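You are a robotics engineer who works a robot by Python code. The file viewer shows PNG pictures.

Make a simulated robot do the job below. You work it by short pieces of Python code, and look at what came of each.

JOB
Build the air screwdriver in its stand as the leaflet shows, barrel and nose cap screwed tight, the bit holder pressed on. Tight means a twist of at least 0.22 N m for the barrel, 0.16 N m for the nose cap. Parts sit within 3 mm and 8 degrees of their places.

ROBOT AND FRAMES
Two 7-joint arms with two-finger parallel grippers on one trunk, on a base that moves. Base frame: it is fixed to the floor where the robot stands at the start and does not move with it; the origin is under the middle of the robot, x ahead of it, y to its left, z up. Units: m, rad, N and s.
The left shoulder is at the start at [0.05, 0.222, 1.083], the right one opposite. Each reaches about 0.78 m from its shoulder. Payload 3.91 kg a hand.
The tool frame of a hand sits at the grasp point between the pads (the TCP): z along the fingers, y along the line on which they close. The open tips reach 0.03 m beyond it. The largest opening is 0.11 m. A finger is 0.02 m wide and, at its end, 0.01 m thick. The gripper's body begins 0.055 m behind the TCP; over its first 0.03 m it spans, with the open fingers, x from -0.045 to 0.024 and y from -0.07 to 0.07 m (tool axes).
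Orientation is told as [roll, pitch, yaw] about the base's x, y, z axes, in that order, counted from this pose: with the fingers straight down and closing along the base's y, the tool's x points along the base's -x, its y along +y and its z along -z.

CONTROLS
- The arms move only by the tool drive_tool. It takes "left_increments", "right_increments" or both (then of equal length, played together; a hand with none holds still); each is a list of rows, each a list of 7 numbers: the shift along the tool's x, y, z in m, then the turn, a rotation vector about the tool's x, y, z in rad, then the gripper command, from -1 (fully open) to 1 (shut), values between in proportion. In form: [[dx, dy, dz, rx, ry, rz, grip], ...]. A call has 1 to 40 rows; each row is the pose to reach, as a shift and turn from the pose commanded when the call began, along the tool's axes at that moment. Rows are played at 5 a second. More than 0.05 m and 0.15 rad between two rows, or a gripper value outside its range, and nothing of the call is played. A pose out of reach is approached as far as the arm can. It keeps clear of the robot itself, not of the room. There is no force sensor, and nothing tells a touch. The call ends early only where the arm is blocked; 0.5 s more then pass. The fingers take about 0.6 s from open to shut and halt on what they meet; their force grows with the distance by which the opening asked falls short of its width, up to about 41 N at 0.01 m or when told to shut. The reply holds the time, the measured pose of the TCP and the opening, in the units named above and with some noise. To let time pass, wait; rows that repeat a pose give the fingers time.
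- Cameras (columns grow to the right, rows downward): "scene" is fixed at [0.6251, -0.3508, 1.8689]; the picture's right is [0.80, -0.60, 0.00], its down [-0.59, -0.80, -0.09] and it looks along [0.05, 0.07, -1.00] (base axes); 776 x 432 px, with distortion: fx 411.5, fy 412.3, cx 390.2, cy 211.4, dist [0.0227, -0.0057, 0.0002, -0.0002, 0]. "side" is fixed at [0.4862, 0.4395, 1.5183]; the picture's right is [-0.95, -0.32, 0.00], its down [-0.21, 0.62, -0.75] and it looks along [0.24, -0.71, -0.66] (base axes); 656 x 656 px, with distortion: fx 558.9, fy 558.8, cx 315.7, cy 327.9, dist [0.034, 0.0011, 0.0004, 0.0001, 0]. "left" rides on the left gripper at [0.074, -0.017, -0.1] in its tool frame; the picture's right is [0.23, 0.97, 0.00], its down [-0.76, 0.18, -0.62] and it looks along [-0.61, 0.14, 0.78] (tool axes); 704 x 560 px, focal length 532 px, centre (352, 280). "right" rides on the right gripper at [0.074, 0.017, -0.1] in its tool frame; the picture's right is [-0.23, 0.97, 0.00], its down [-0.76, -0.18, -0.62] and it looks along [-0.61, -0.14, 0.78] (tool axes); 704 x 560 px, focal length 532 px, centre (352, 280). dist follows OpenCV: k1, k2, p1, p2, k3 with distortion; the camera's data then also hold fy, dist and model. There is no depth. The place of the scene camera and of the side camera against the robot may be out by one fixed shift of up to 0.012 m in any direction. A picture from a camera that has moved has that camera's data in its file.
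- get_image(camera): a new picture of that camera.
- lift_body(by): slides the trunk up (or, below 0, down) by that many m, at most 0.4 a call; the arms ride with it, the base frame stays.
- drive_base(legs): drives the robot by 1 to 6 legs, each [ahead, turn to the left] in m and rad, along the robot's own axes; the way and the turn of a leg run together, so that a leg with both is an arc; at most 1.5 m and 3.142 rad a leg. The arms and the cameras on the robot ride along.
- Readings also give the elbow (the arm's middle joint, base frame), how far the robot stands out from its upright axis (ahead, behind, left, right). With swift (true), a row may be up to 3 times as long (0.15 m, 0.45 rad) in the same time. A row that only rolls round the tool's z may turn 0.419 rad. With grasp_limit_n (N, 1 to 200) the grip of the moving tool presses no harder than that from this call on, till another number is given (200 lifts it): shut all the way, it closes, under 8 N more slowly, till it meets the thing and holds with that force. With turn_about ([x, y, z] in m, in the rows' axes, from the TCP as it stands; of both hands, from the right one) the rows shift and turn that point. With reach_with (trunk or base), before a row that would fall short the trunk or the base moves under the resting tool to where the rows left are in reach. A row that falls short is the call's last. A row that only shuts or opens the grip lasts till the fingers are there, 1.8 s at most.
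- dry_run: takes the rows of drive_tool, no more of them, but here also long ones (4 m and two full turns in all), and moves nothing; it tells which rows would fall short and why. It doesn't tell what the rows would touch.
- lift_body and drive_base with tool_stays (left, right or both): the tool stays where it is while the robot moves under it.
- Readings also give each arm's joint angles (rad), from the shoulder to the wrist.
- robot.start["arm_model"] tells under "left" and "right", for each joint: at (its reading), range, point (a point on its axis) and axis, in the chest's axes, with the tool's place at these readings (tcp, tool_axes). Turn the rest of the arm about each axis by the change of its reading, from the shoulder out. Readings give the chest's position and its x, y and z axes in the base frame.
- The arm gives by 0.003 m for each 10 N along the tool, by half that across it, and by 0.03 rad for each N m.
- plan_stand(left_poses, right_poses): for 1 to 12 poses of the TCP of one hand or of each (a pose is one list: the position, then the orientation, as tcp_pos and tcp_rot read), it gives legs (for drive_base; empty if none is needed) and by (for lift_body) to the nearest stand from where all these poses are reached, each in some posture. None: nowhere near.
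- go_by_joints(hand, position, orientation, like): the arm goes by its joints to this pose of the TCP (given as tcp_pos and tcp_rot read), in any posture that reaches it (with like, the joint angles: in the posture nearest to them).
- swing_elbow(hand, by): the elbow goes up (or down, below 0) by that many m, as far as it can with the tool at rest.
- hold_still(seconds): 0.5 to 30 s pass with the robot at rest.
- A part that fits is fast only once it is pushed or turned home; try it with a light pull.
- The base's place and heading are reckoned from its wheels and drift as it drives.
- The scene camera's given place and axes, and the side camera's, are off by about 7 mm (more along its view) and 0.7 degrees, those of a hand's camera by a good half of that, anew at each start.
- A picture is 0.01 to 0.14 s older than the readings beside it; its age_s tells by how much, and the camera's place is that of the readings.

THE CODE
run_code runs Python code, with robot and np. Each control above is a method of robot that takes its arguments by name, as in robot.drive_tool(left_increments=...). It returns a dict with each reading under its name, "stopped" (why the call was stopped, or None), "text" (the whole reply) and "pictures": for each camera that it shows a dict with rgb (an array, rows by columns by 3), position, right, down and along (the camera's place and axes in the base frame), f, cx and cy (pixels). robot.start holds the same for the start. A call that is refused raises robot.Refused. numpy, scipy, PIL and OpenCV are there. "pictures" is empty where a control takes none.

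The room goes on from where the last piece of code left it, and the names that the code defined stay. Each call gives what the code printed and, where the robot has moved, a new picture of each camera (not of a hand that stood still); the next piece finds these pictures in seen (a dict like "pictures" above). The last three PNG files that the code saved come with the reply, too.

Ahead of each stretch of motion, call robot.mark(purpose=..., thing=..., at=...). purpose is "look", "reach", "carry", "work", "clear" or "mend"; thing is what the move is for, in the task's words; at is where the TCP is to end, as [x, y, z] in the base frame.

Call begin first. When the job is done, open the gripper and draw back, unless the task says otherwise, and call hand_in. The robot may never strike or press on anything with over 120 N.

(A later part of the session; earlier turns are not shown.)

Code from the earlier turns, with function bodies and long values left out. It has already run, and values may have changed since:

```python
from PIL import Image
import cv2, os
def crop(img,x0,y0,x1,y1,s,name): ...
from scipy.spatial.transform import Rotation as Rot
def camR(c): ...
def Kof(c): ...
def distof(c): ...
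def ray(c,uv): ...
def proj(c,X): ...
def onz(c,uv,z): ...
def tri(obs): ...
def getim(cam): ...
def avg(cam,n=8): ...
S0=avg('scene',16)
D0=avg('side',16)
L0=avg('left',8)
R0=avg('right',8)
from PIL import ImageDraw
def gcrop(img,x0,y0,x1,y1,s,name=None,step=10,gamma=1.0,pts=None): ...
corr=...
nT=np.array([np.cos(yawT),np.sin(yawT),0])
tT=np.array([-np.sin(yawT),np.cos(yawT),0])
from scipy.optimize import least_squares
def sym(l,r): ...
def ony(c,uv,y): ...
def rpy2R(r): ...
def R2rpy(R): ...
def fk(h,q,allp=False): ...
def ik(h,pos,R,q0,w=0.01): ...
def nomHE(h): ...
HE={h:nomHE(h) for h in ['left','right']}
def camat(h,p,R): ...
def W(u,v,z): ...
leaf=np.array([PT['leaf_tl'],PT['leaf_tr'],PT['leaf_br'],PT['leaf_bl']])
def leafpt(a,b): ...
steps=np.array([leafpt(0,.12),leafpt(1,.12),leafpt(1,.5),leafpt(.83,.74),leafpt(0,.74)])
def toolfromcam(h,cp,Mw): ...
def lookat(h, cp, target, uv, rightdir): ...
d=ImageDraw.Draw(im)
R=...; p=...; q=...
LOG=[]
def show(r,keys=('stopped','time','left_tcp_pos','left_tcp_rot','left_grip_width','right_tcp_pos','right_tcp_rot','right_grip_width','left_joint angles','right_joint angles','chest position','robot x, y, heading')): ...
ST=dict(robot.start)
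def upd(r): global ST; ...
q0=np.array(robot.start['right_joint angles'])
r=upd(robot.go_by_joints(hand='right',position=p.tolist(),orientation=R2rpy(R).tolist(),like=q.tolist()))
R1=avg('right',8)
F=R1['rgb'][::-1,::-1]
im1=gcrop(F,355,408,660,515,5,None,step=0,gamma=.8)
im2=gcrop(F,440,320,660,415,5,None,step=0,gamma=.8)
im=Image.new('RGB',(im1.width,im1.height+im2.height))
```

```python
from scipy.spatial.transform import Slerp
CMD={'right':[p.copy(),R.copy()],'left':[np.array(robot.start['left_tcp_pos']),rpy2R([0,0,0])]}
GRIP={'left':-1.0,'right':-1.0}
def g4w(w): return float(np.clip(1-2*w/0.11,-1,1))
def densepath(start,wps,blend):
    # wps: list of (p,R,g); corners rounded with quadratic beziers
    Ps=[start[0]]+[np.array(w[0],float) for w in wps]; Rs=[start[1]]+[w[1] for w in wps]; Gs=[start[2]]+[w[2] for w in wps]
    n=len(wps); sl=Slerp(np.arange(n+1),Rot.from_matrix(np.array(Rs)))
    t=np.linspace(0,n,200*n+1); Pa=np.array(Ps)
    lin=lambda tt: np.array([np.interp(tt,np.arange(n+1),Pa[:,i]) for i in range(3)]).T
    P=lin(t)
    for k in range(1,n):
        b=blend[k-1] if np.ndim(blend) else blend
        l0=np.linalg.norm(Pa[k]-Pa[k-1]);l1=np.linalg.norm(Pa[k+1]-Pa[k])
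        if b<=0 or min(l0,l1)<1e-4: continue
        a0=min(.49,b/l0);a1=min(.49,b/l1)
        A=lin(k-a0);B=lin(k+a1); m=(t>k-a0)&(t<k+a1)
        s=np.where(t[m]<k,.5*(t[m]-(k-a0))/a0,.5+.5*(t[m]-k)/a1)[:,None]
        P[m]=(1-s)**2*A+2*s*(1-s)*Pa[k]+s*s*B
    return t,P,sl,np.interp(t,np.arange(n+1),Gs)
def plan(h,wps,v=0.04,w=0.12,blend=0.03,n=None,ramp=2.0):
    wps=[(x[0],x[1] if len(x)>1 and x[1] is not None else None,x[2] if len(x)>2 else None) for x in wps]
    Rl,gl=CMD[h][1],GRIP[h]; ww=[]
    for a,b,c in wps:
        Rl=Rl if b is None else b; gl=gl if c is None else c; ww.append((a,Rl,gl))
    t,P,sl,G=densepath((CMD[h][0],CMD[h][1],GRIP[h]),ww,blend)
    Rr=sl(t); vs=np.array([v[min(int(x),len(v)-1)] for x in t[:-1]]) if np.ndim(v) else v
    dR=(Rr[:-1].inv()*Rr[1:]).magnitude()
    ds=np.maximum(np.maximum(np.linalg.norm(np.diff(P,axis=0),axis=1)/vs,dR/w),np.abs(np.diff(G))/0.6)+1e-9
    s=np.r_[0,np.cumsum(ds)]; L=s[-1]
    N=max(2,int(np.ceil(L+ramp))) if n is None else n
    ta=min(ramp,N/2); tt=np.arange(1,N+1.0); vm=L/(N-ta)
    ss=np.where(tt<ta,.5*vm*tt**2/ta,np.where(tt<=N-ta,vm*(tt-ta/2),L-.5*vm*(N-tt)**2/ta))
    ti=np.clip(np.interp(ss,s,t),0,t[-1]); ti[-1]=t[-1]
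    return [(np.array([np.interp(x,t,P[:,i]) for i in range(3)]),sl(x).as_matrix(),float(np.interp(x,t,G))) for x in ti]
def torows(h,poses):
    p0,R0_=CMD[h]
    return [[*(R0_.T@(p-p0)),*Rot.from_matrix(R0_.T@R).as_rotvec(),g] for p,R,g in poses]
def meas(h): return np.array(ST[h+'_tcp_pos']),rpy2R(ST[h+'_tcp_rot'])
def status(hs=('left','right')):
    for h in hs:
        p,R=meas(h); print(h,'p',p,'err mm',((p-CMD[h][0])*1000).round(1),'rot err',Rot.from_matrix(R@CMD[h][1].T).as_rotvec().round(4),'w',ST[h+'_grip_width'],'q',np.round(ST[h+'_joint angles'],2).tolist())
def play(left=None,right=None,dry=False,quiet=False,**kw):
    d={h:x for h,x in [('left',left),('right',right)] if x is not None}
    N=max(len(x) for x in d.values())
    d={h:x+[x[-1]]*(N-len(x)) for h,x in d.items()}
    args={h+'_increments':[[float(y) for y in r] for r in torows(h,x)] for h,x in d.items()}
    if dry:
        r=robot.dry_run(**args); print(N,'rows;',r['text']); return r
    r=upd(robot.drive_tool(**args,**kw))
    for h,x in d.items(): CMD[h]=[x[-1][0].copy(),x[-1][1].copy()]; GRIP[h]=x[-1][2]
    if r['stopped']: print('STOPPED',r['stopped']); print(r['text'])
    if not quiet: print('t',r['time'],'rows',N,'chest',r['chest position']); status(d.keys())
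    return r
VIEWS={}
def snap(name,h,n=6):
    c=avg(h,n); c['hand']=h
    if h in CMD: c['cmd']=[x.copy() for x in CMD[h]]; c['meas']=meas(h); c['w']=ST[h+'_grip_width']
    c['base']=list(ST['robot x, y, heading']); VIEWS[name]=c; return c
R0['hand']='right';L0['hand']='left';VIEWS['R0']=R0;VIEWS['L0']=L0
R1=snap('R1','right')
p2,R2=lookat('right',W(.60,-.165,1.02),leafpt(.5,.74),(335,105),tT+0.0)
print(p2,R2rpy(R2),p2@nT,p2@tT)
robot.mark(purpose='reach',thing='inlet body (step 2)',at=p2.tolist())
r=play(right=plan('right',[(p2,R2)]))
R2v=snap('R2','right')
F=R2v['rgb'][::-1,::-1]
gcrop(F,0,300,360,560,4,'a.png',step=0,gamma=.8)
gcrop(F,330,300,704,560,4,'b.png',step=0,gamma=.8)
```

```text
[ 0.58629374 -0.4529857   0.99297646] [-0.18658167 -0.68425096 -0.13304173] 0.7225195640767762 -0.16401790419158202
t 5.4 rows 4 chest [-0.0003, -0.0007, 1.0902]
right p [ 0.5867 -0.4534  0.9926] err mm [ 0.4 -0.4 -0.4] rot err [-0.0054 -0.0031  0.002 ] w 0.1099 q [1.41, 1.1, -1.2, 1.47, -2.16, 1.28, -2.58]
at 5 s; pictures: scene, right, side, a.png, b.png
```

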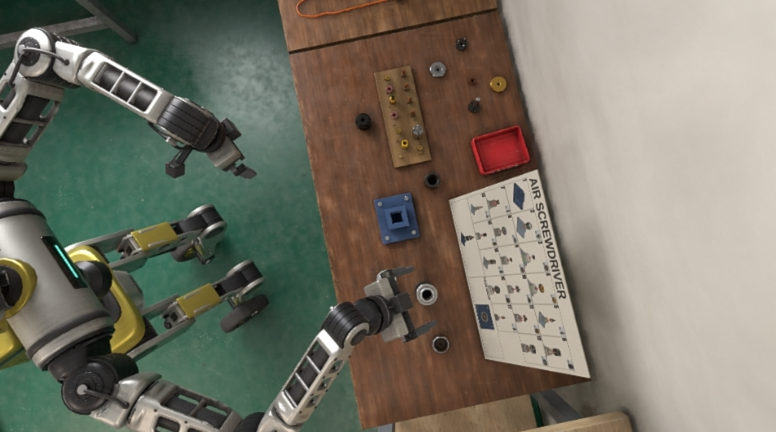

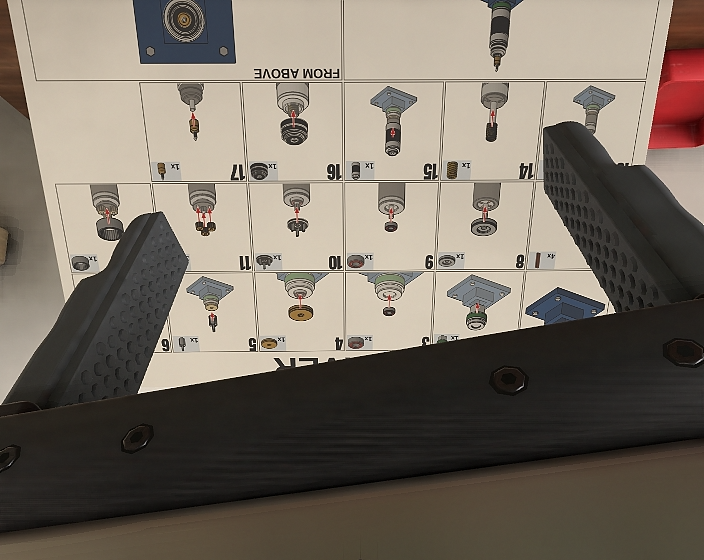

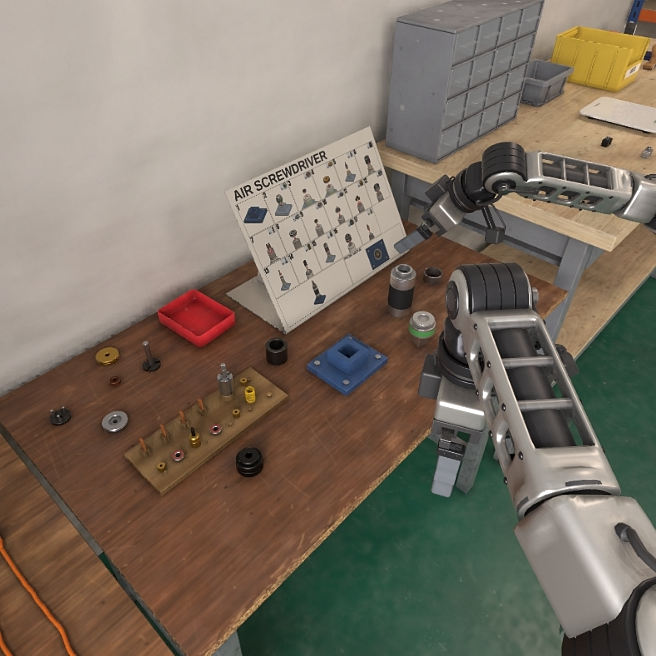

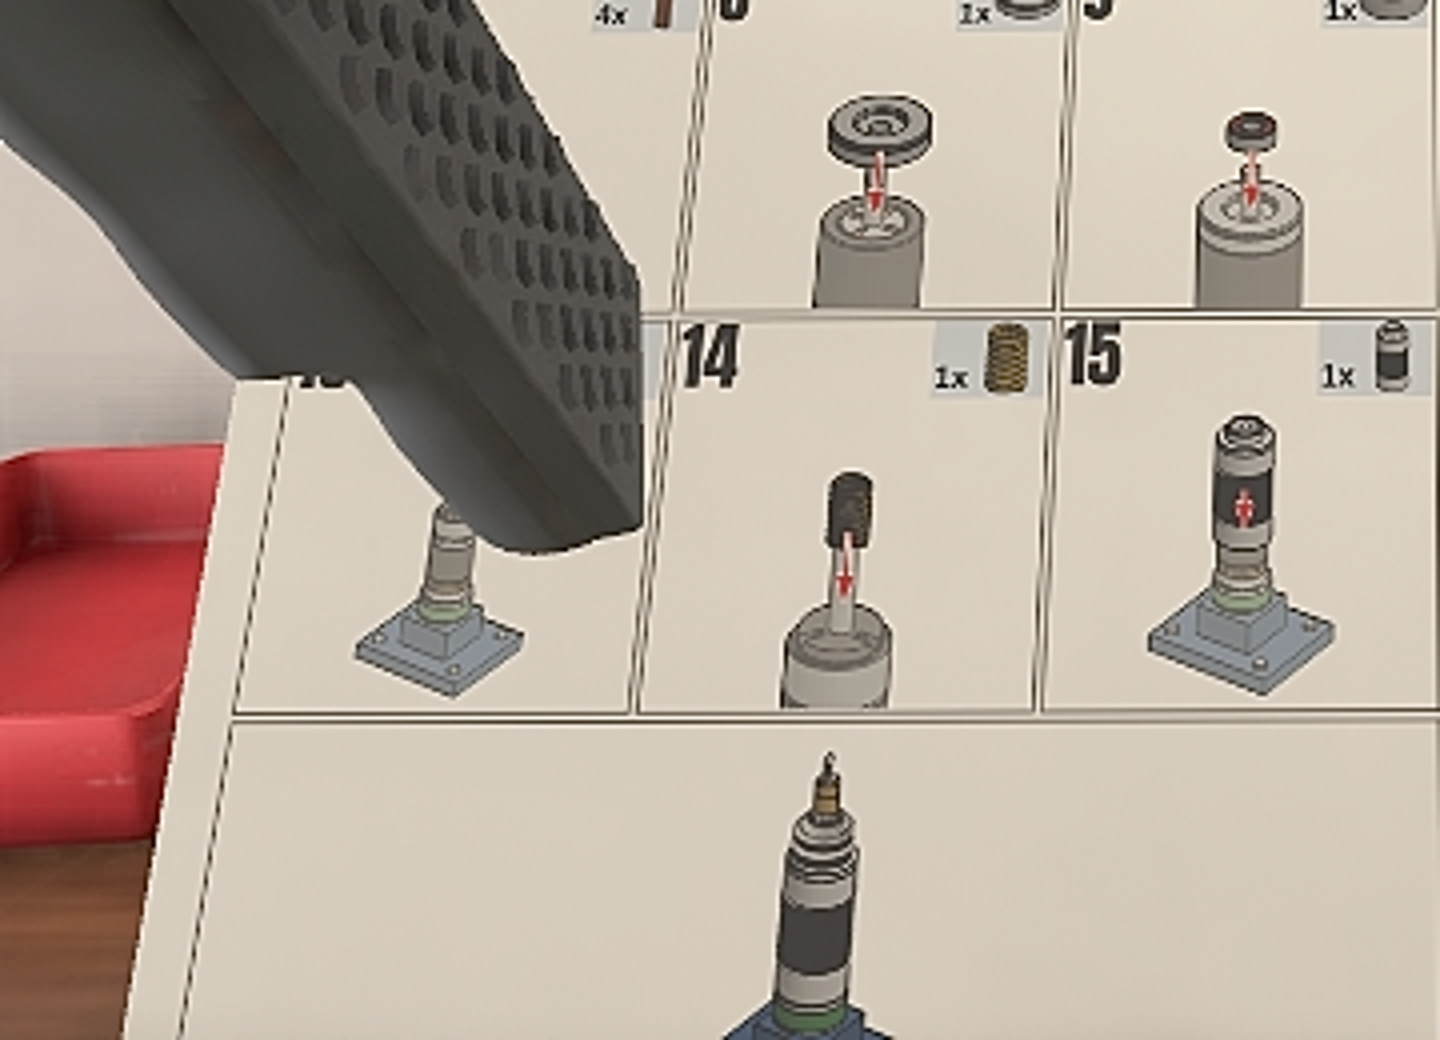

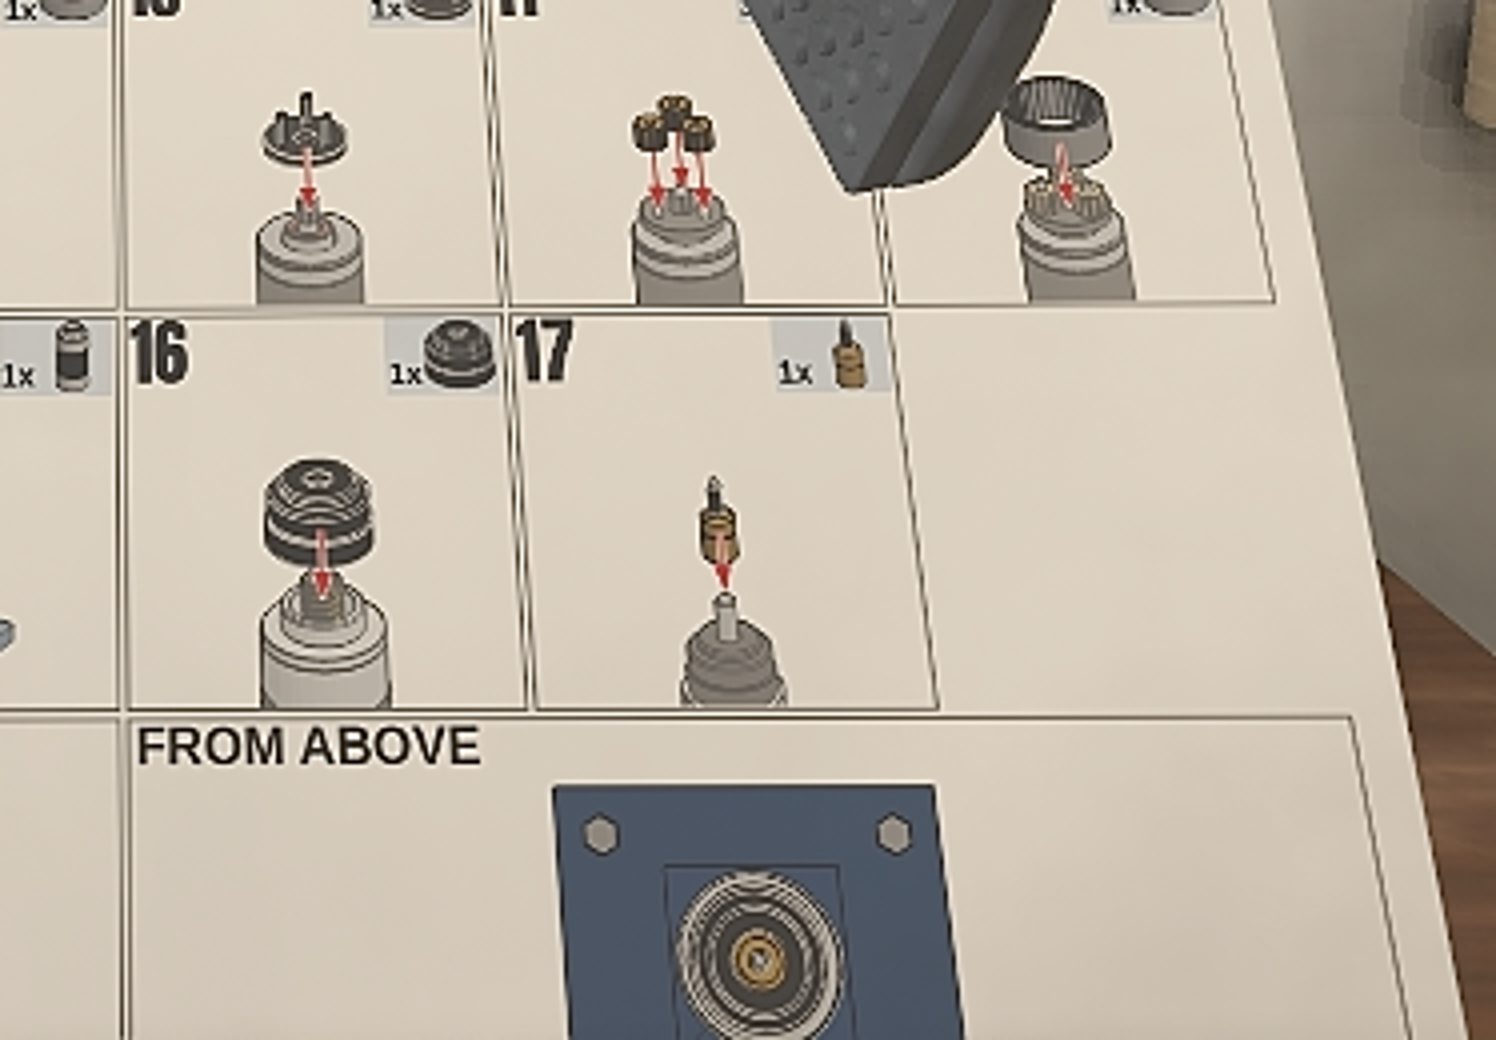

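```python
def side_by_side(ims,name):
    H=max(i.height for i in ims); im=Image.new('RGB',(sum(i.width for i in ims)+4*len(ims),H)); x=0
    for i in ims: im.paste(i,(x,0)); x+=i.width+4
    im.save(name)
side_by_side([gcrop(R0['rgb'],212,232,296,332,8,gamma=.7),gcrop(D0['rgb'],400,305,445,352,15,gamma=.7,step=5)],'a.png')
for c,pts in [(R0,[(252.3,244.7),(277.5,255.3)]),(R0,[(358.5,292.5),(483,312)]),(D0,[(346,391),(387,357.3)]),(D0,[(346,391),(306.5,364.5)]),(S0,[(373.3,199.7),(382.3,243.5)]),(S0,[(373.3,199.7),(410,192)])]:
    a=onz(c,pts,0.76); d=a[1]-a[0]; print(a.round(4),np.linalg.norm(d),np.degrees(np.arctan2(d[1],d[0]))%90-90)
```

```text
[[ 0.5357 -0.3966  0.76  ]
 [ 0.5512 -0.3793  0.76  ]] 0.023240418822256692 -41.70410844220997
[[ 0.6079 -0.3205  0.76  ]
 [ 0.6578 -0.2119  0.76  ]] 0.11952330136184877 -24.711122549542594
[[ 0.6551 -0.2354  0.76  ]
 [ 0.6043 -0.3457  0.76  ]] 0.12140039917615224 -24.736625384414964
[[ 0.6551 -0.2354  0.76  ]
 [ 0.7461 -0.277   0.76  ]] 0.10002813591481703 -24.539990918455302
[[ 0.6671 -0.2171  0.76  ]
 [ 0.6165 -0.3268  0.76  ]] 0.1207608904076715 -24.760180808049924
[[ 0.6671 -0.2171  0.76  ]
 [ 0.7597 -0.2595  0.76  ]] 0.10183950170343659 -24.611720699541095
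at 5 s; pictures: a.png
```

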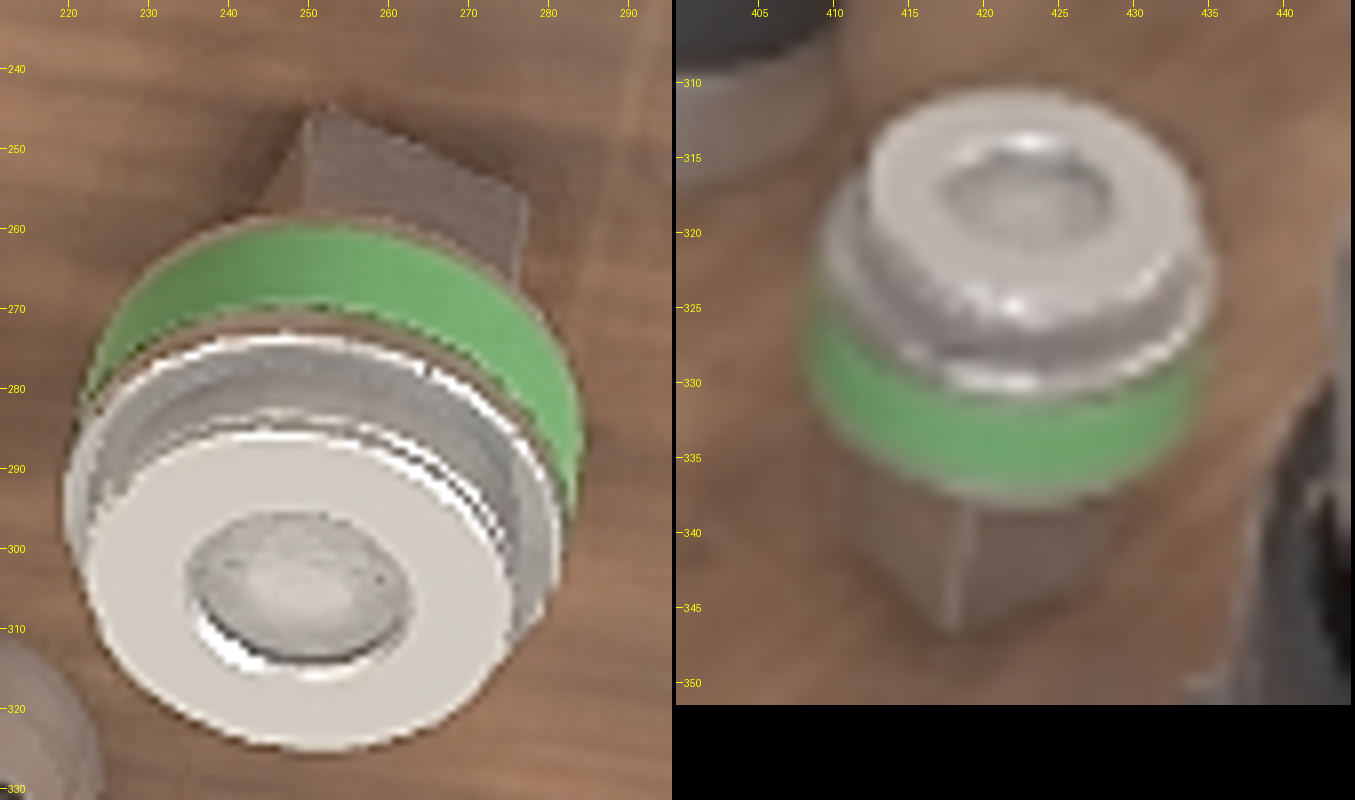

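```python
def fwd(yaw): return np.array([np.cos(yaw),np.sin(yaw),0])
def lat(yaw): return np.array([-np.sin(yaw),np.cos(yaw),0])
Z=np.array([0,0,1.])
yi=-0.61; Ri=rpy2R([0,-0.45,yi])
inl=np.array([0.558,-0.403,0.816])
ph=inl-0.02*fwd(yi)+Z*0.055
robot.mark(purpose='reach',thing='inlet body (step 2)',at=ph.tolist())
pl=plan('right',[(np.array([0.548,-0.405,0.94]),rpy2R([-0.05,-0.5,-0.5]),g4w(0.09)),(ph,Ri,g4w(0.08))],blend=0.04)
play(right=pl,dry=True)
r=play(right=pl)
R3=snap('R3','right')
gcrop(R3['rgb'],200,0,560,300,4,'a.png',gamma=.8)
```

```text
7 rows; every row is in reach
t 7.5 rows 7 chest [-0.0005, -0.0007, 1.0902]
right p [ 0.5414 -0.3928  0.8699] err mm [-0.2 -1.3 -1.1] rot err [0.0038 0.0022 0.0009] w 0.0797 q [1.22, 1.03, -1.24, 1.56, -2.15, 1.4, -2.0]
at 8 s; pictures: scene, right, side, a.png
```

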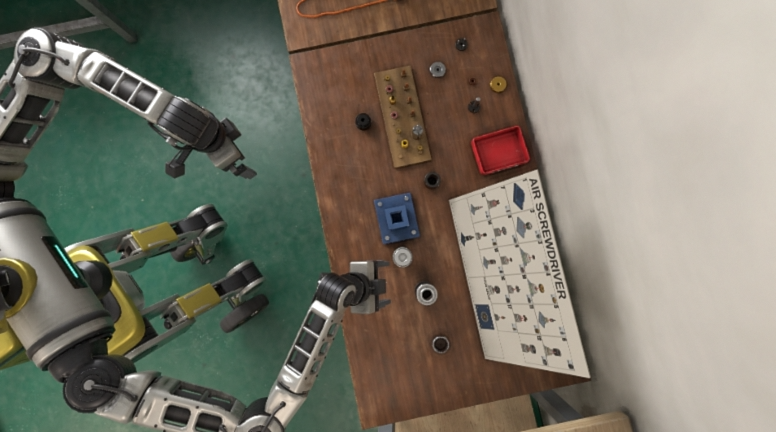

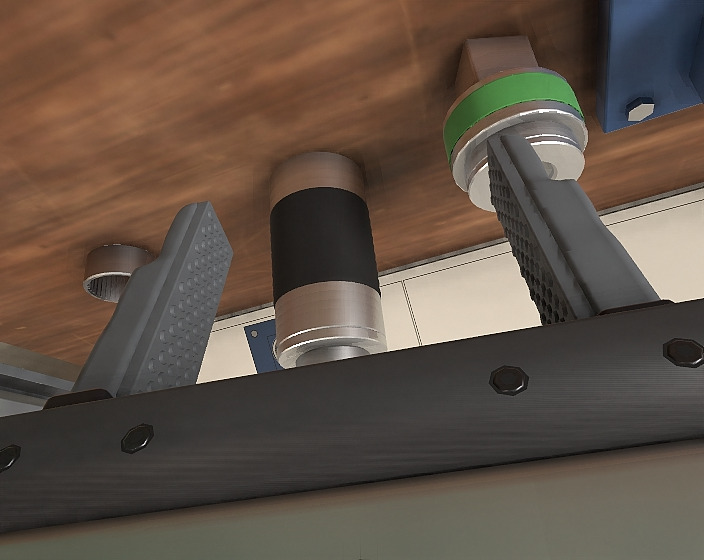

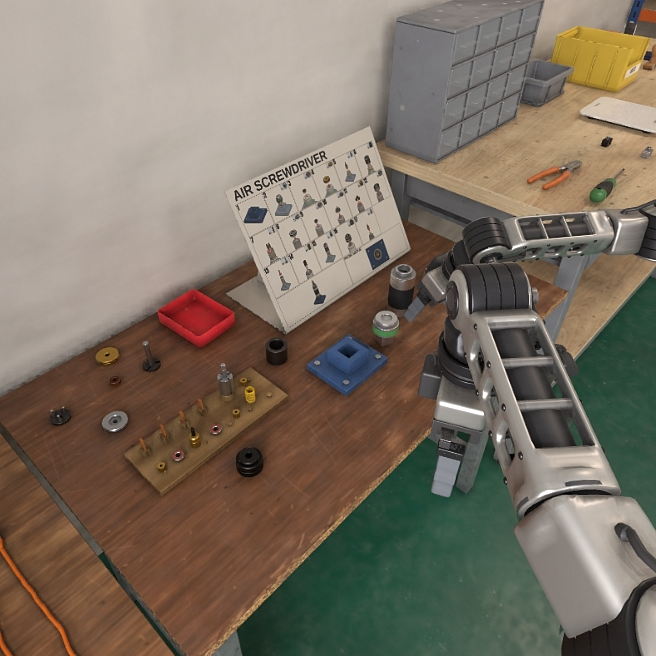

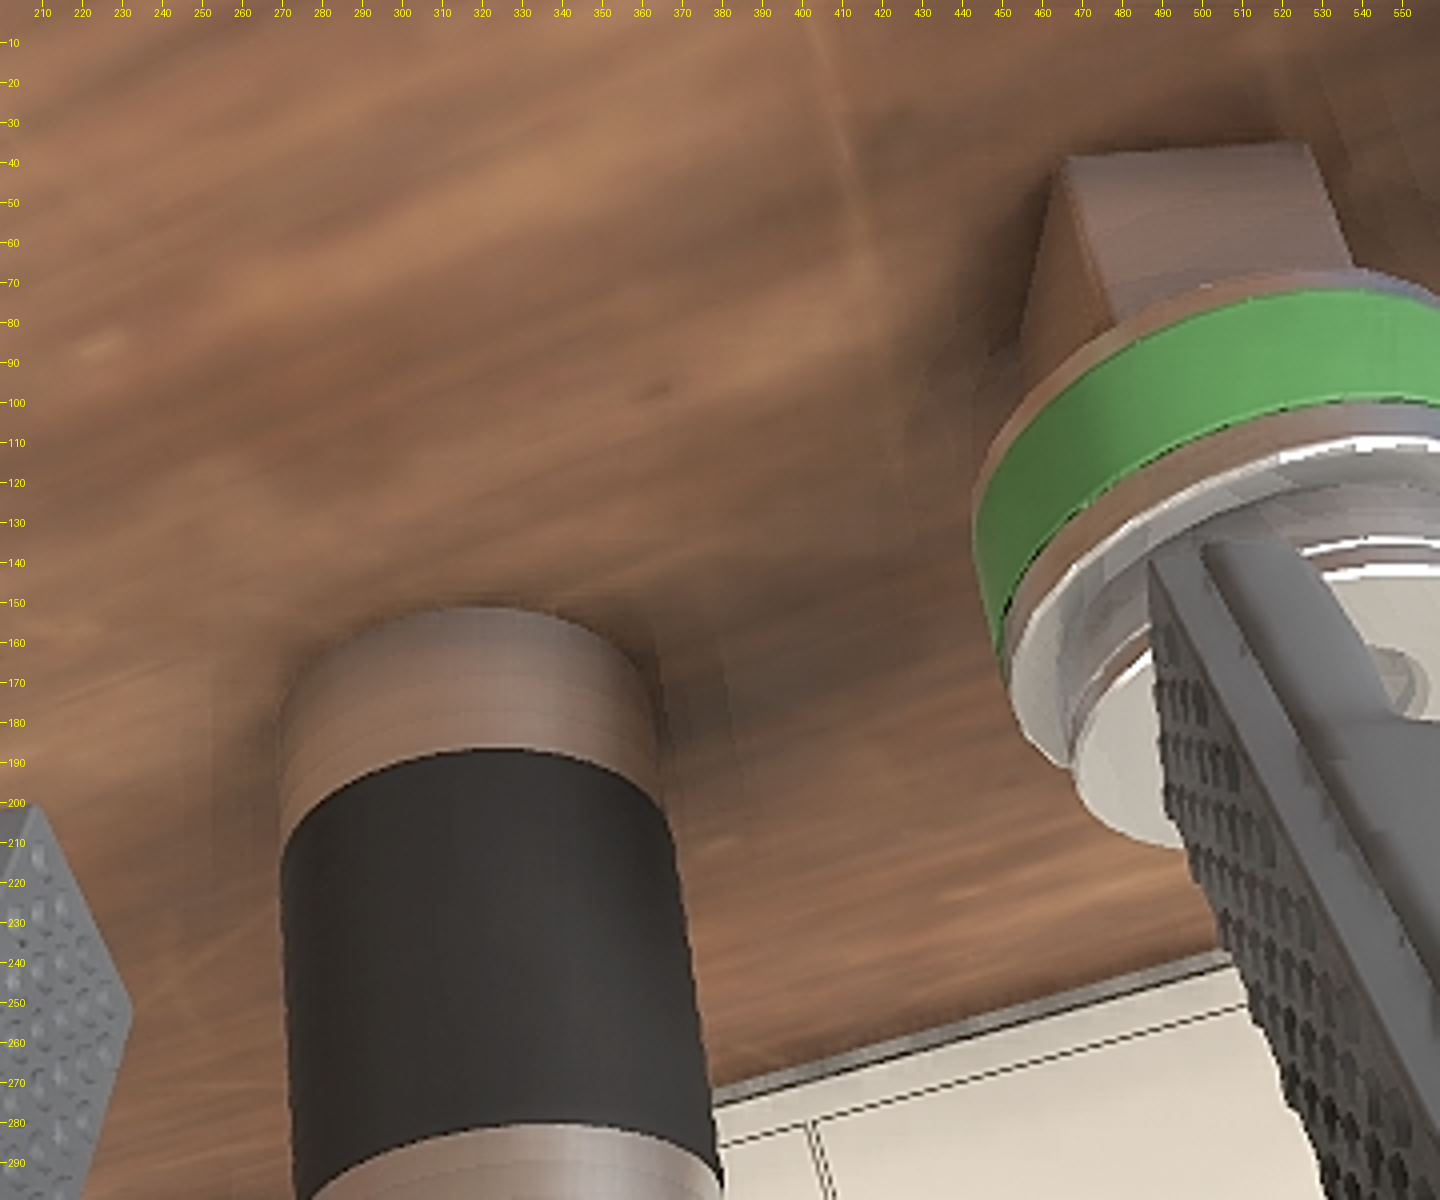

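```python
S1=avg('scene',12); D1=avg('side',12)
def diffim(a,b):
    a=a['rgb'].astype(float);b=b['rgb'].astype(float); b*=a.mean()/b.mean()
    return np.clip(np.abs(a-b)*4,0,255).astype(np.uint8)
side_by_side([gcrop(diffim(S0,S1),330,20,600,400,2,step=0),gcrop(diffim(D0,D1),30,230,470,510,2,step=0)],'a.png')
side_by_side([gcrop(S1['rgb'],380,235,425,280,12,gamma=.7,step=5),gcrop(D1['rgb'],362,303,407,352,12,gamma=.7,step=5)],'b.png')
gcrop(R3['rgb'],430,0,704,230,5,'c.png',gamma=.8)
```

```text
at 8 s; pictures: a.png, b.png, c.png
```

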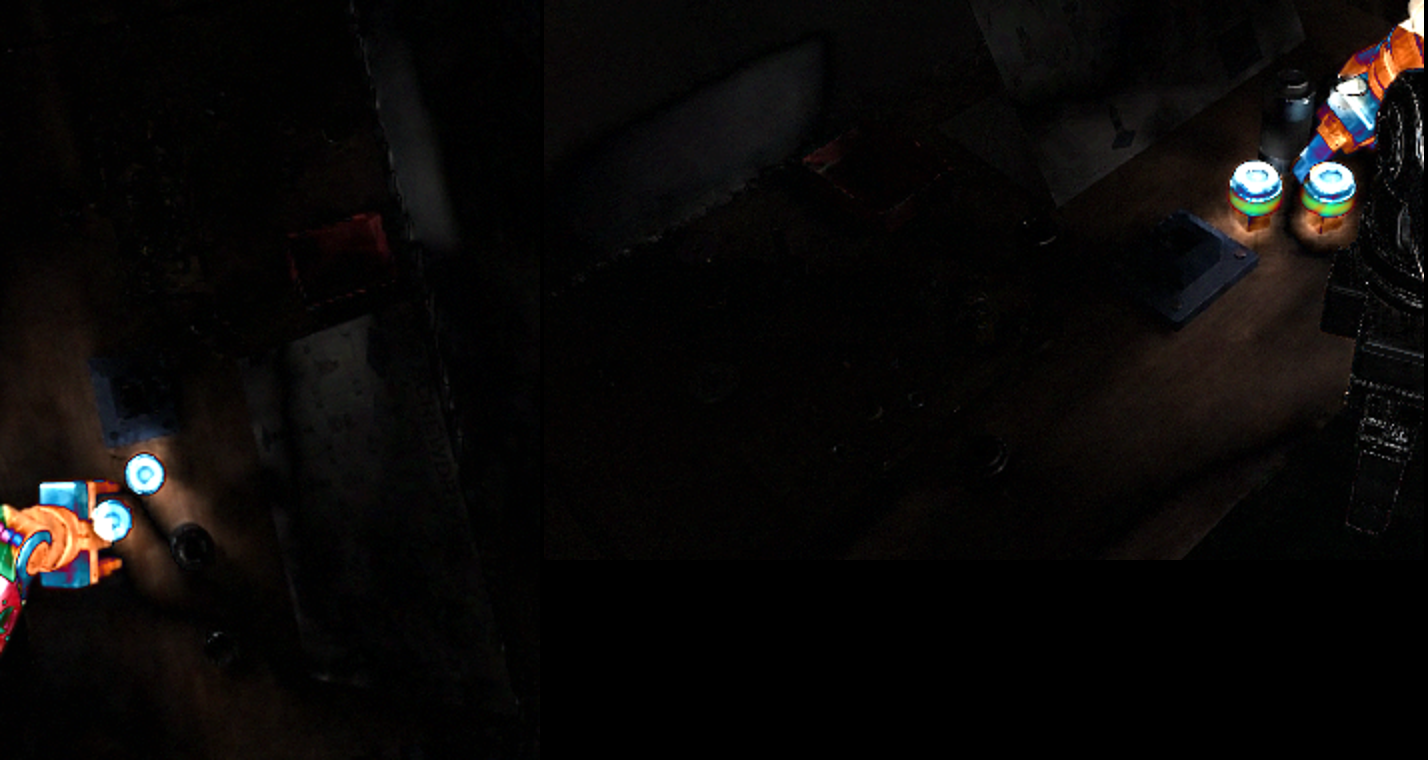

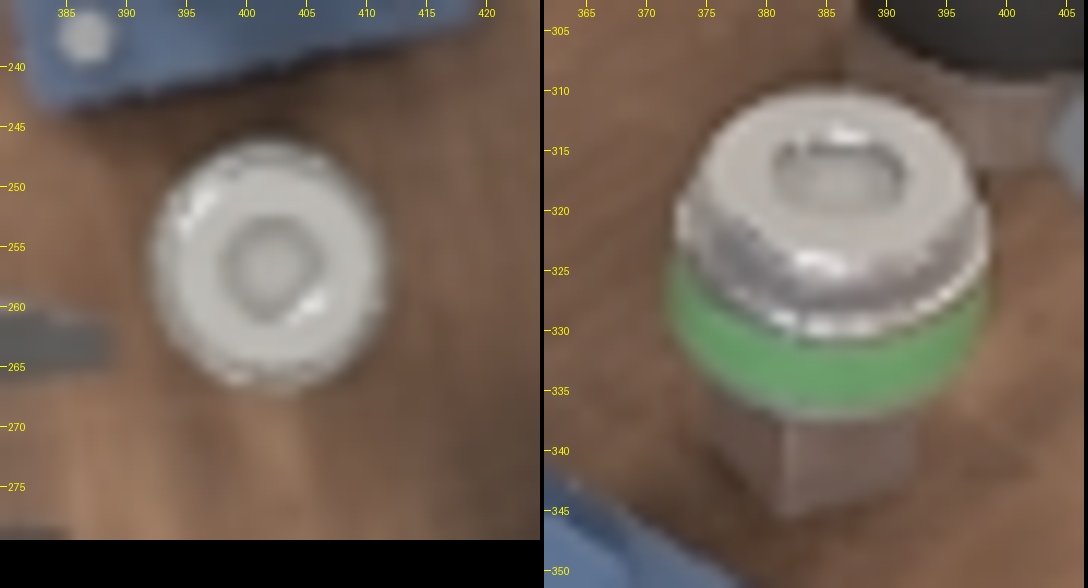

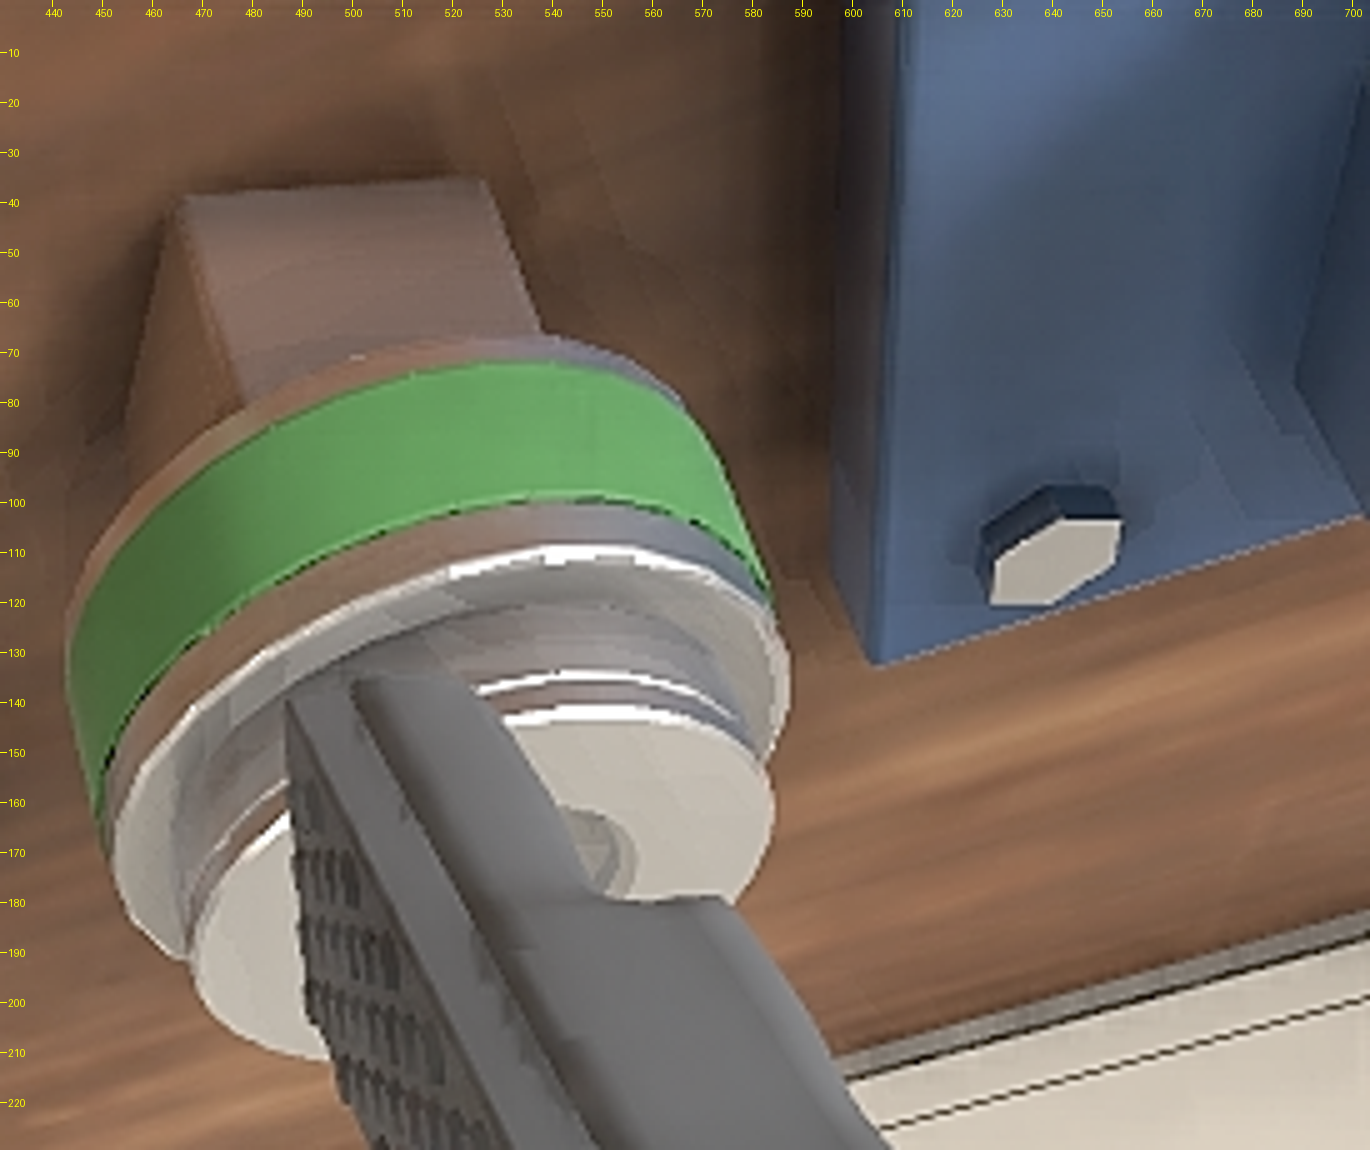

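```python
def camtool(c,h=None):
    return toolfromcam(h or c['hand'],np.array(c['position']),camR(c))
Lx=snap('L1','left')
for n in ['R1','R2','R3','L1']:
    c=VIEWS[n]; p,R=c['meas']; pc,Rc=camtool(c)
    print(n,'cam-derived - reading',((pc-p)*1000).round(2),Rot.from_matrix(Rc@R.T).as_rotvec().round(4),' cam-derived - cmd',((pc-c['cmd'][0])*1000).round(2),Rot.from_matrix(Rc@c['cmd'][1].T).as_rotvec().round(4))
for s in [robot.start]+LOG:
    for h in ['left','right']:
        p,R=fk(h,s[h+'_joint angles']); p=np.array(s['chest position'])+np.array(s['chest axes']).T@p
        print(h,s[h+'_tcp_pos'],s[h+'_tcp_rot'],((p-s[h+'_tcp_pos'])*1000).round(1),Rot.from_matrix(R@rpy2R(s[h+'_tcp_rot']).T).as_rotvec().round(4))
print(Lx['position'],L0['position'])
```

```text
R1 cam-derived - reading [-0.69 -0.38  0.43] [ 0.0016 -0.0018  0.0012]  cam-derived - cmd [0.26 0.43 0.67] [ 0.0037  0.0021 -0.0005]
R2 cam-derived - reading [-1.06  1.19  0.77] [0.0015 0.0004 0.0006]  cam-derived - cmd [-0.65  0.77  0.39] [-0.0039 -0.0027  0.0026]
R3 cam-derived - reading [0.73 0.25 0.54] [-0.0014 -0.0018  0.0003]  cam-derived - cmd [ 0.53 -1.01 -0.56] [0.0023 0.0004 0.0012]
L1 cam-derived - reading [ 1.96 -1.63 -0.04] [-0.0005  0.0023 -0.0018]  cam-derived - cmd [ 1.96 -1.63 -0.04] [0.0006 0.0033 0.0002]
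left [0.4641, 0.0246, 1.0188] [0.001, 0.001, 0.002] [ 1.5 -0.4 -0.6] [-0.0017 -0.0005  0.001 ]
right [0.3775, -0.2731, 1.0316] [0.001, 0.0, 0.0] [0.1 0.2 0.4] [-0.0019 -0.0005  0.0009]
left [0.4643, 0.0246, 1.0185] [0.001, 0.001, 0.002] [ 0.4 -1.3 -1.4] [-0.0008 -0.0005 -0.0001]
right [0.6056, -0.4657, 1.048] [-0.233, -0.794, -0.1] [-1.  -1.2  0. ] [ 0.0014 -0.0032  0.0007]
left [0.4642, 0.0247, 1.0188] [0.001, 0.001, 0.002] [ 0.4 -1.4 -1.7] [-0.0008 -0.0005 -0.0001]
right [0.5867, -0.4534, 0.9926] [-0.193, -0.688, -0.127] [-0.9 -0.  -0.9] [0.0013 0.0001 0.0012]
left [0.4641, 0.0246, 1.0188] [0.001, 0.001, 0.002] [ 0.3 -1.3 -1.6] [-0.0008 -0.0005 -0.0001]
right [0.5414, -0.3928, 0.8699] [0.002, -0.446, -0.61] [-0.   0.4 -0.3] [-0.0012 -0.0028  0.0018]
[0.3926 0.0057 1.119 ] [0.3926 0.0057 1.119 ]
at 8 s; pictures: none, as the robot has not moved
```

```python
from scipy.ndimage import map_coordinates, gaussian_filter
CAL={k:np.zeros(6) for k in ['scene','side','left','right']}
for c in [S0,S1]: c['hand']='scene'
for c in [D0,D1]: c['hand']='side'
def applyd(c,d,e=None):
    # d: correction in the camera frame (t, rotvec); e: correction in the world frame (t, rotvec about the camera)
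    M=camR(c); o=dict(c); pos=np.array(c['position'])+M.T@d[:3]; M=Rot.from_rotvec(d[3:]).as_matrix().T@M
    if e is not None: pos=pos+e[:3]; M=M@Rot.from_rotvec(e[3:]).as_matrix().T
    o['position']=pos;o['right'],o['down'],o['along']=M; return o
def cal(c): return applyd(c,CAL[c['hand']],c.get('e'))
def circ(C,r,a0=0,a1=360,n=None,Rm=None):
    n=n or max(6,int(abs(a1-a0)/7)); a=np.radians(np.linspace(a0,a1,n))
    q=np.c_[r*np.cos(a),r*np.sin(a),0*a]
    if Rm is not None: q=q@Rm.T
    return np.array(C)+q
def az(c,C): d=c['position']-np.array(C); return np.degrees(np.arctan2(d[1],d[0]))
def arc(c,C,r,a0,a1,n=None,C0=None):  # angles counted from the side that faces the camera
    b=az(c,C if C0 is None else C0); return circ(C,r,b+a0,b+a1,n)
def seg(A,B,n=10,m=0.1): return np.array(A)+np.linspace(m,1-m,n)[:,None]*(np.array(B)-np.array(A))
def sil(c,C,r,z0,z1,side,n=10):
    d=c['position'][:2]-np.array(C[:2]); b=np.arctan2(d[1],d[0])+side*np.arccos(r/np.linalg.norm(d))
    x,y=C[0]+r*np.cos(b),C[1]+r*np.sin(b); return seg([x,y,z0],[x,y,z1],n,0)
def prep(c):
    if '_g' not in c: c['_g']=gaussian_filter(np.sqrt(c['rgb'].astype(float)/255)*255,(0.6,0.6,0))
    return c['_g']
def findedges(img,uv,nr,search,thr=2.0):
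    t=np.arange(-search-1,search+1.01,0.25); tg=np.c_[-nr[:,1],nr[:,0]]; prof=0
    for o in (-0.8,0,0.8):
        X=uv[:,None,:]+t[None,:,None]*nr[:,None,:]+o*tg[:,None,:]
        prof=prof+np.stack([map_coordinates(img[...,k],[X[...,1],X[...,0]],order=1,mode='nearest') for k in range(3)],-1)/3
    g=np.linalg.norm(prof[:,4:]-prof[:,:-4],axis=-1)/np.sqrt(3); tt=t[2:-2]
    g=gaussian_filter(g,(0,1.0)); sc=g*np.exp(-.5*(tt/(search*0.9))**2)
    pk=np.zeros_like(g,bool); pk[:,1:-1]=(g[:,1:-1]>=g[:,:-2])&(g[:,1:-1]>g[:,2:])
    i=np.clip(np.argmax(sc*pk,1),1,g.shape[1]-2); a=np.arange(len(uv))
    g0,g1,g2=g[a,i-1],g[a,i],g[a,i+1]; off=np.clip(.5*(g0-g2)/np.minimum(g0-2*g1+g2,-1e-9),-1,1)
    H,Wd=img.shape[:2]
    ok=pk[a,i]&(g1>thr)&(uv[:,0]>2)&(uv[:,0]<Wd-3)&(uv[:,1]>2)&(uv[:,1]<H-3)
    return tt[i]+off*.25,ok
def inpoly(uv,polys):
    m=np.zeros(len(uv),bool)
    for p in polys or []:
        p=np.array(p,np.float32); m|=np.array([cv2.pointPolygonTest(p,(float(a),float(b)),False)>=0 for a,b in uv])
    return m
def efit(items,x0,searches=(4,2.5,1.5,1.5),prior=None,thr=2.0,scale=None,verbose=True,fs=0.4):
    # items: list of (camera or fn(x)->camera, model(x,cam)->list of polylines, occluder polygons)
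    x=np.array(x0,float)
    def cams(it,x): return it[0](x) if callable(it[0]) else it[0]
    for s in searches:
        obs=[]
        for it in items:
            c=cams(it,x); U=[];N=[]
            for pl in it[1](x,c):
                u=proj(c,pl); t=np.gradient(u,axis=0); t/=np.linalg.norm(t,axis=1)[:,None]+1e-12; U.append(u);N.append(np.c_[t[:,1],-t[:,0]])
            U=np.vstack(U);N=np.vstack(N); d,ok=findedges(prep(c),U,N,s,thr)
            if len(it)>2: ok&=~inpoly(U,it[2])
            obs.append((U+N*d[:,None],N,ok))
        def res(x):
            o=[]
            for it,(E,N,ok) in zip(items,obs):
                c=cams(it,x); u=proj(c,np.vstack(it[1](x,c))); o.append((((u-E)*N).sum(1))[ok])
            if prior is not None: o.append(np.atleast_1d(prior(x)))
            return np.concatenate(o)
        sol=least_squares(res,x,loss='cauchy' if prior is None else 'soft_l1',f_scale=fs if s<3 else 1.0,x_scale=scale if scale is not None else 1e-3,diff_step=None); x=sol.x
    r=res(x)
    try: sd=np.sqrt(np.diag(np.linalg.inv(sol.jac.T@sol.jac)))*0.4
    except: sd=None
    if verbose: print('n',[int(o[2].sum()) for o in obs],'of',[len(o[2]) for o in obs],'med',np.median(np.abs(r)).round(2),'x',np.round(x,4).tolist(),'sd mm',None if sd is None else (sd*1000).round(2).tolist())
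    efit.obs=obs
    return x
def overlay(c,pls,name=None,pad=15,s=None,gamma=.8,box=None,size=700,extra=None,step=10):
    U=np.vstack([proj(c,p) for p in pls])
    if box is None: box=(U[:,0].min()-pad,U[:,1].min()-pad,U[:,0].max()+pad,U[:,1].max()+pad)
    s=s or size/max(box[2]-box[0],box[3]-box[1])
    if extra is not None: U=np.vstack([U,extra])
    return gcrop(c['rgb'],*box,s,name,gamma=gamma,pts=U,step=step)
# joint calibration on hand-picked points
OBS=[]
for k,(a,b) in corr.items(): OBS+= [(k,S0,a,.5),(k,D0,b,.5)]
OBS+=[('bolt_a',R0,(465.3,323.5),.5),('bolt_d',R0,(369,309),.5),('inlet',R0,(248.8,305.6),.5),('bolt_c',R3,(640.5,112),.5),
 ('sc_d',R0,(358.5,292.5),.7),('sc_d',D0,(387,357.3),.7),('sc_d',S0,(382.3,243.5),.7),
 ('sc_a',R0,(483,312),.7),('sc_a',D0,(346,390.5),.7),('sc_a',S0,(373.3,199.7),.7),
 ('sc_c',R3,(604.7,132.3),.7),('sc_c',D0,(348.5,333.3),.7),('sc_c',S0,(419.5,235.5),.7),
 ('nose',L0,(228,355),.5),('peg',L0,(71.7,338.2),.5),('peg',D0,(268.7,393.7),.5),('peg',S0,(400,156),.7),
 ('inlet2',S1,(402,256.8),.5),('inlet2',D1,(385.8,316.7),.5),('inlet2',R3,(526,177.5),2.0),
 ('shk',R3,(466,38.5),.7),('shk',D1,(381.7,345.5),1.),
 ('leaf_tl',R1,(589,272),20),('leaf_tr',R1,(80.5,275.5),1.)]
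OBS=[o for o in OBS if o[3]<10]
def ba(OBS,verbose=True,sv=(0.0007,0.002)):
    names=sorted({o[0] for o in OBS}); cams=list(CAL)
    views=[]
    for o in OBS:
        if o[1]['hand'] in('left','right') and not any(o[1] is v for v in views): views.append(o[1])
    X0=np.array([tri([(cal(o[1]),o[2]) for o in OBS if o[0]==n])[0] for n in names])
    nv=len(views); allv=[]
    for o in OBS:
        if not any(o[1] is v for v in allv): allv.append(o[1])
    grp=[(v,[names.index(o[0]) for o in OBS if o[1] is v],np.array([o[2] for o in OBS if o[1] is v]),np.array([o[3] for o in OBS if o[1] is v])) for v in allv]
    sig={'scene':[.007]*3+[.008]*3,'side':[.007]*3+[.008]*3,'left':[.0025]*3+[.0045]*3,'right':[.0025]*3+[.0045]*3}
    def un(x): return {k:x[6*i:6*i+6] for i,k in enumerate(cams)},x[24:24+6*nv].reshape(-1,6),x[24+6*nv:].reshape(-1,3)
    def f(x):
        C,E,X=un(x); r=[]
        for v,idx,uv,s in grp:
            j=[i for i,w in enumerate(views) if w is v]
            c=applyd(v,C[v['hand']],E[j[0]] if j else None); r.append(((proj(c,X[idx])-uv)/s[:,None]).ravel())
        r+=[C[k]/sig[k] for k in cams]; r.append((E/([sv[0]]*3+[sv[1]]*3)).ravel())
        return np.concatenate(r)
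    s=least_squares(f,np.r_[np.concatenate([CAL[k] for k in cams]),np.zeros(6*nv),X0.ravel()],x_scale=1e-3,loss='soft_l1',f_scale=2)
    C,E,X=un(s.x)
    for k in cams: CAL[k]=C[k].copy()
    for v,e in zip(views,E): v['e']=e.copy()
    if verbose:
        for k in cams: print(k,(CAL[k]*1000).round(1))
        print('rms',np.sqrt(np.mean(s.fun**2)))
    return dict(zip(names,X))
PT=ba(OBS)
for k,p in PT.items(): print(k,p.round(4),round(p@nT,4),round(p@tT,4))
```

```text
scene [-4.5  2.9  4.4 -0.8 -7.7  3.2]
side [-2.1 11.3 -5.4  2.  -3.6 -2.8]
left [ 0.6 -1.   1.3  1.8  2.3 -0. ]
right [-0.6  2.6 -2.9 -0.8 -2.2  2. ]
rms 0.3174379963540835
b_c1 [0.8645 0.0703 0.7629] 0.7546 0.4278
b_c2 [0.9569 0.0275 0.7633] 0.8564 0.4279
b_c3 [ 0.8438 -0.2175  0.7666] 0.8569 0.158
b_c4 [ 0.7525 -0.1748  0.7635] 0.7562 0.1583
barrel [ 0.6182 -0.484   0.8654] 0.7645 -0.1788
bolt_a [ 0.6611 -0.2321  0.7729] 0.6974 0.0678
bolt_b [ 0.7268 -0.2619  0.7735] 0.7695 0.0685
bolt_c [ 0.6869 -0.3467  0.7758] 0.769 -0.0252
bolt_d [ 0.6228 -0.316   0.7729] 0.698 -0.0244
brassplate [ 1.119  -0.1596  0.7648] 1.0822 0.3264
brg1 [0.8705 0.007  0.771 ] 0.7866 0.3729
brg2 [ 0.8372 -0.0596  0.7723] 0.7845 0.2985
bush [ 1.0684 -0.1098  0.763 ] 1.0153 0.3502
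carrier [ 1.1088 -0.0072  0.7605] 1.0088 0.4604
cyl [ 0.8094 -0.2647  0.7904] 0.8456 0.1007
gear1 [0.8846 0.0343 0.7725] 0.7879 0.4035
gear2 [ 0.8199 -0.1023  0.7739] 0.7867 0.2524
gear3 [ 0.8386 -0.1742  0.7752] 0.8339 0.1951
inlet [ 0.5571 -0.4007  0.8186] 0.674 -0.1289
inlet2 [ 0.625  -0.3797  0.8187] 0.7268 -0.0813
leaf_bl [ 0.8168 -0.3328  0.7602] 0.881 0.0421
leaf_br [ 0.6405 -0.7156  0.7658] 0.8823 -0.3794
leaf_tl [ 0.9555 -0.3982  1.0207] 1.0343 0.0411
leaf_tr [ 0.7781 -0.7802  1.0263] 1.0343 -0.3801
nose [ 0.7591 -0.0212  0.7818] 0.6975 0.3004
peg [ 0.7829 -0.1624  0.7694] 0.7785 0.1824
ring [ 0.5704 -0.6175  0.7769] 0.7774 -0.32
sc_a [ 0.6545 -0.2144  0.7688] 0.6839 0.0811
sc_c [ 0.6948 -0.3645  0.7702] 0.7836 -0.0381
sc_d [ 0.6045 -0.3216  0.7692] 0.6837 -0.0372
shk [ 0.6284 -0.3888  0.7329] 0.7337 -0.088
spindletop [ 1.0294 -0.1685  0.8138] 1.0046 0.2806
spring [ 0.8103 -0.1428  0.7919] 0.7951 0.2117
steelplate [ 1.0117 -0.0261  0.7619] 0.9287 0.4023
at 8 s; pictures: none, as the robot has not moved
```

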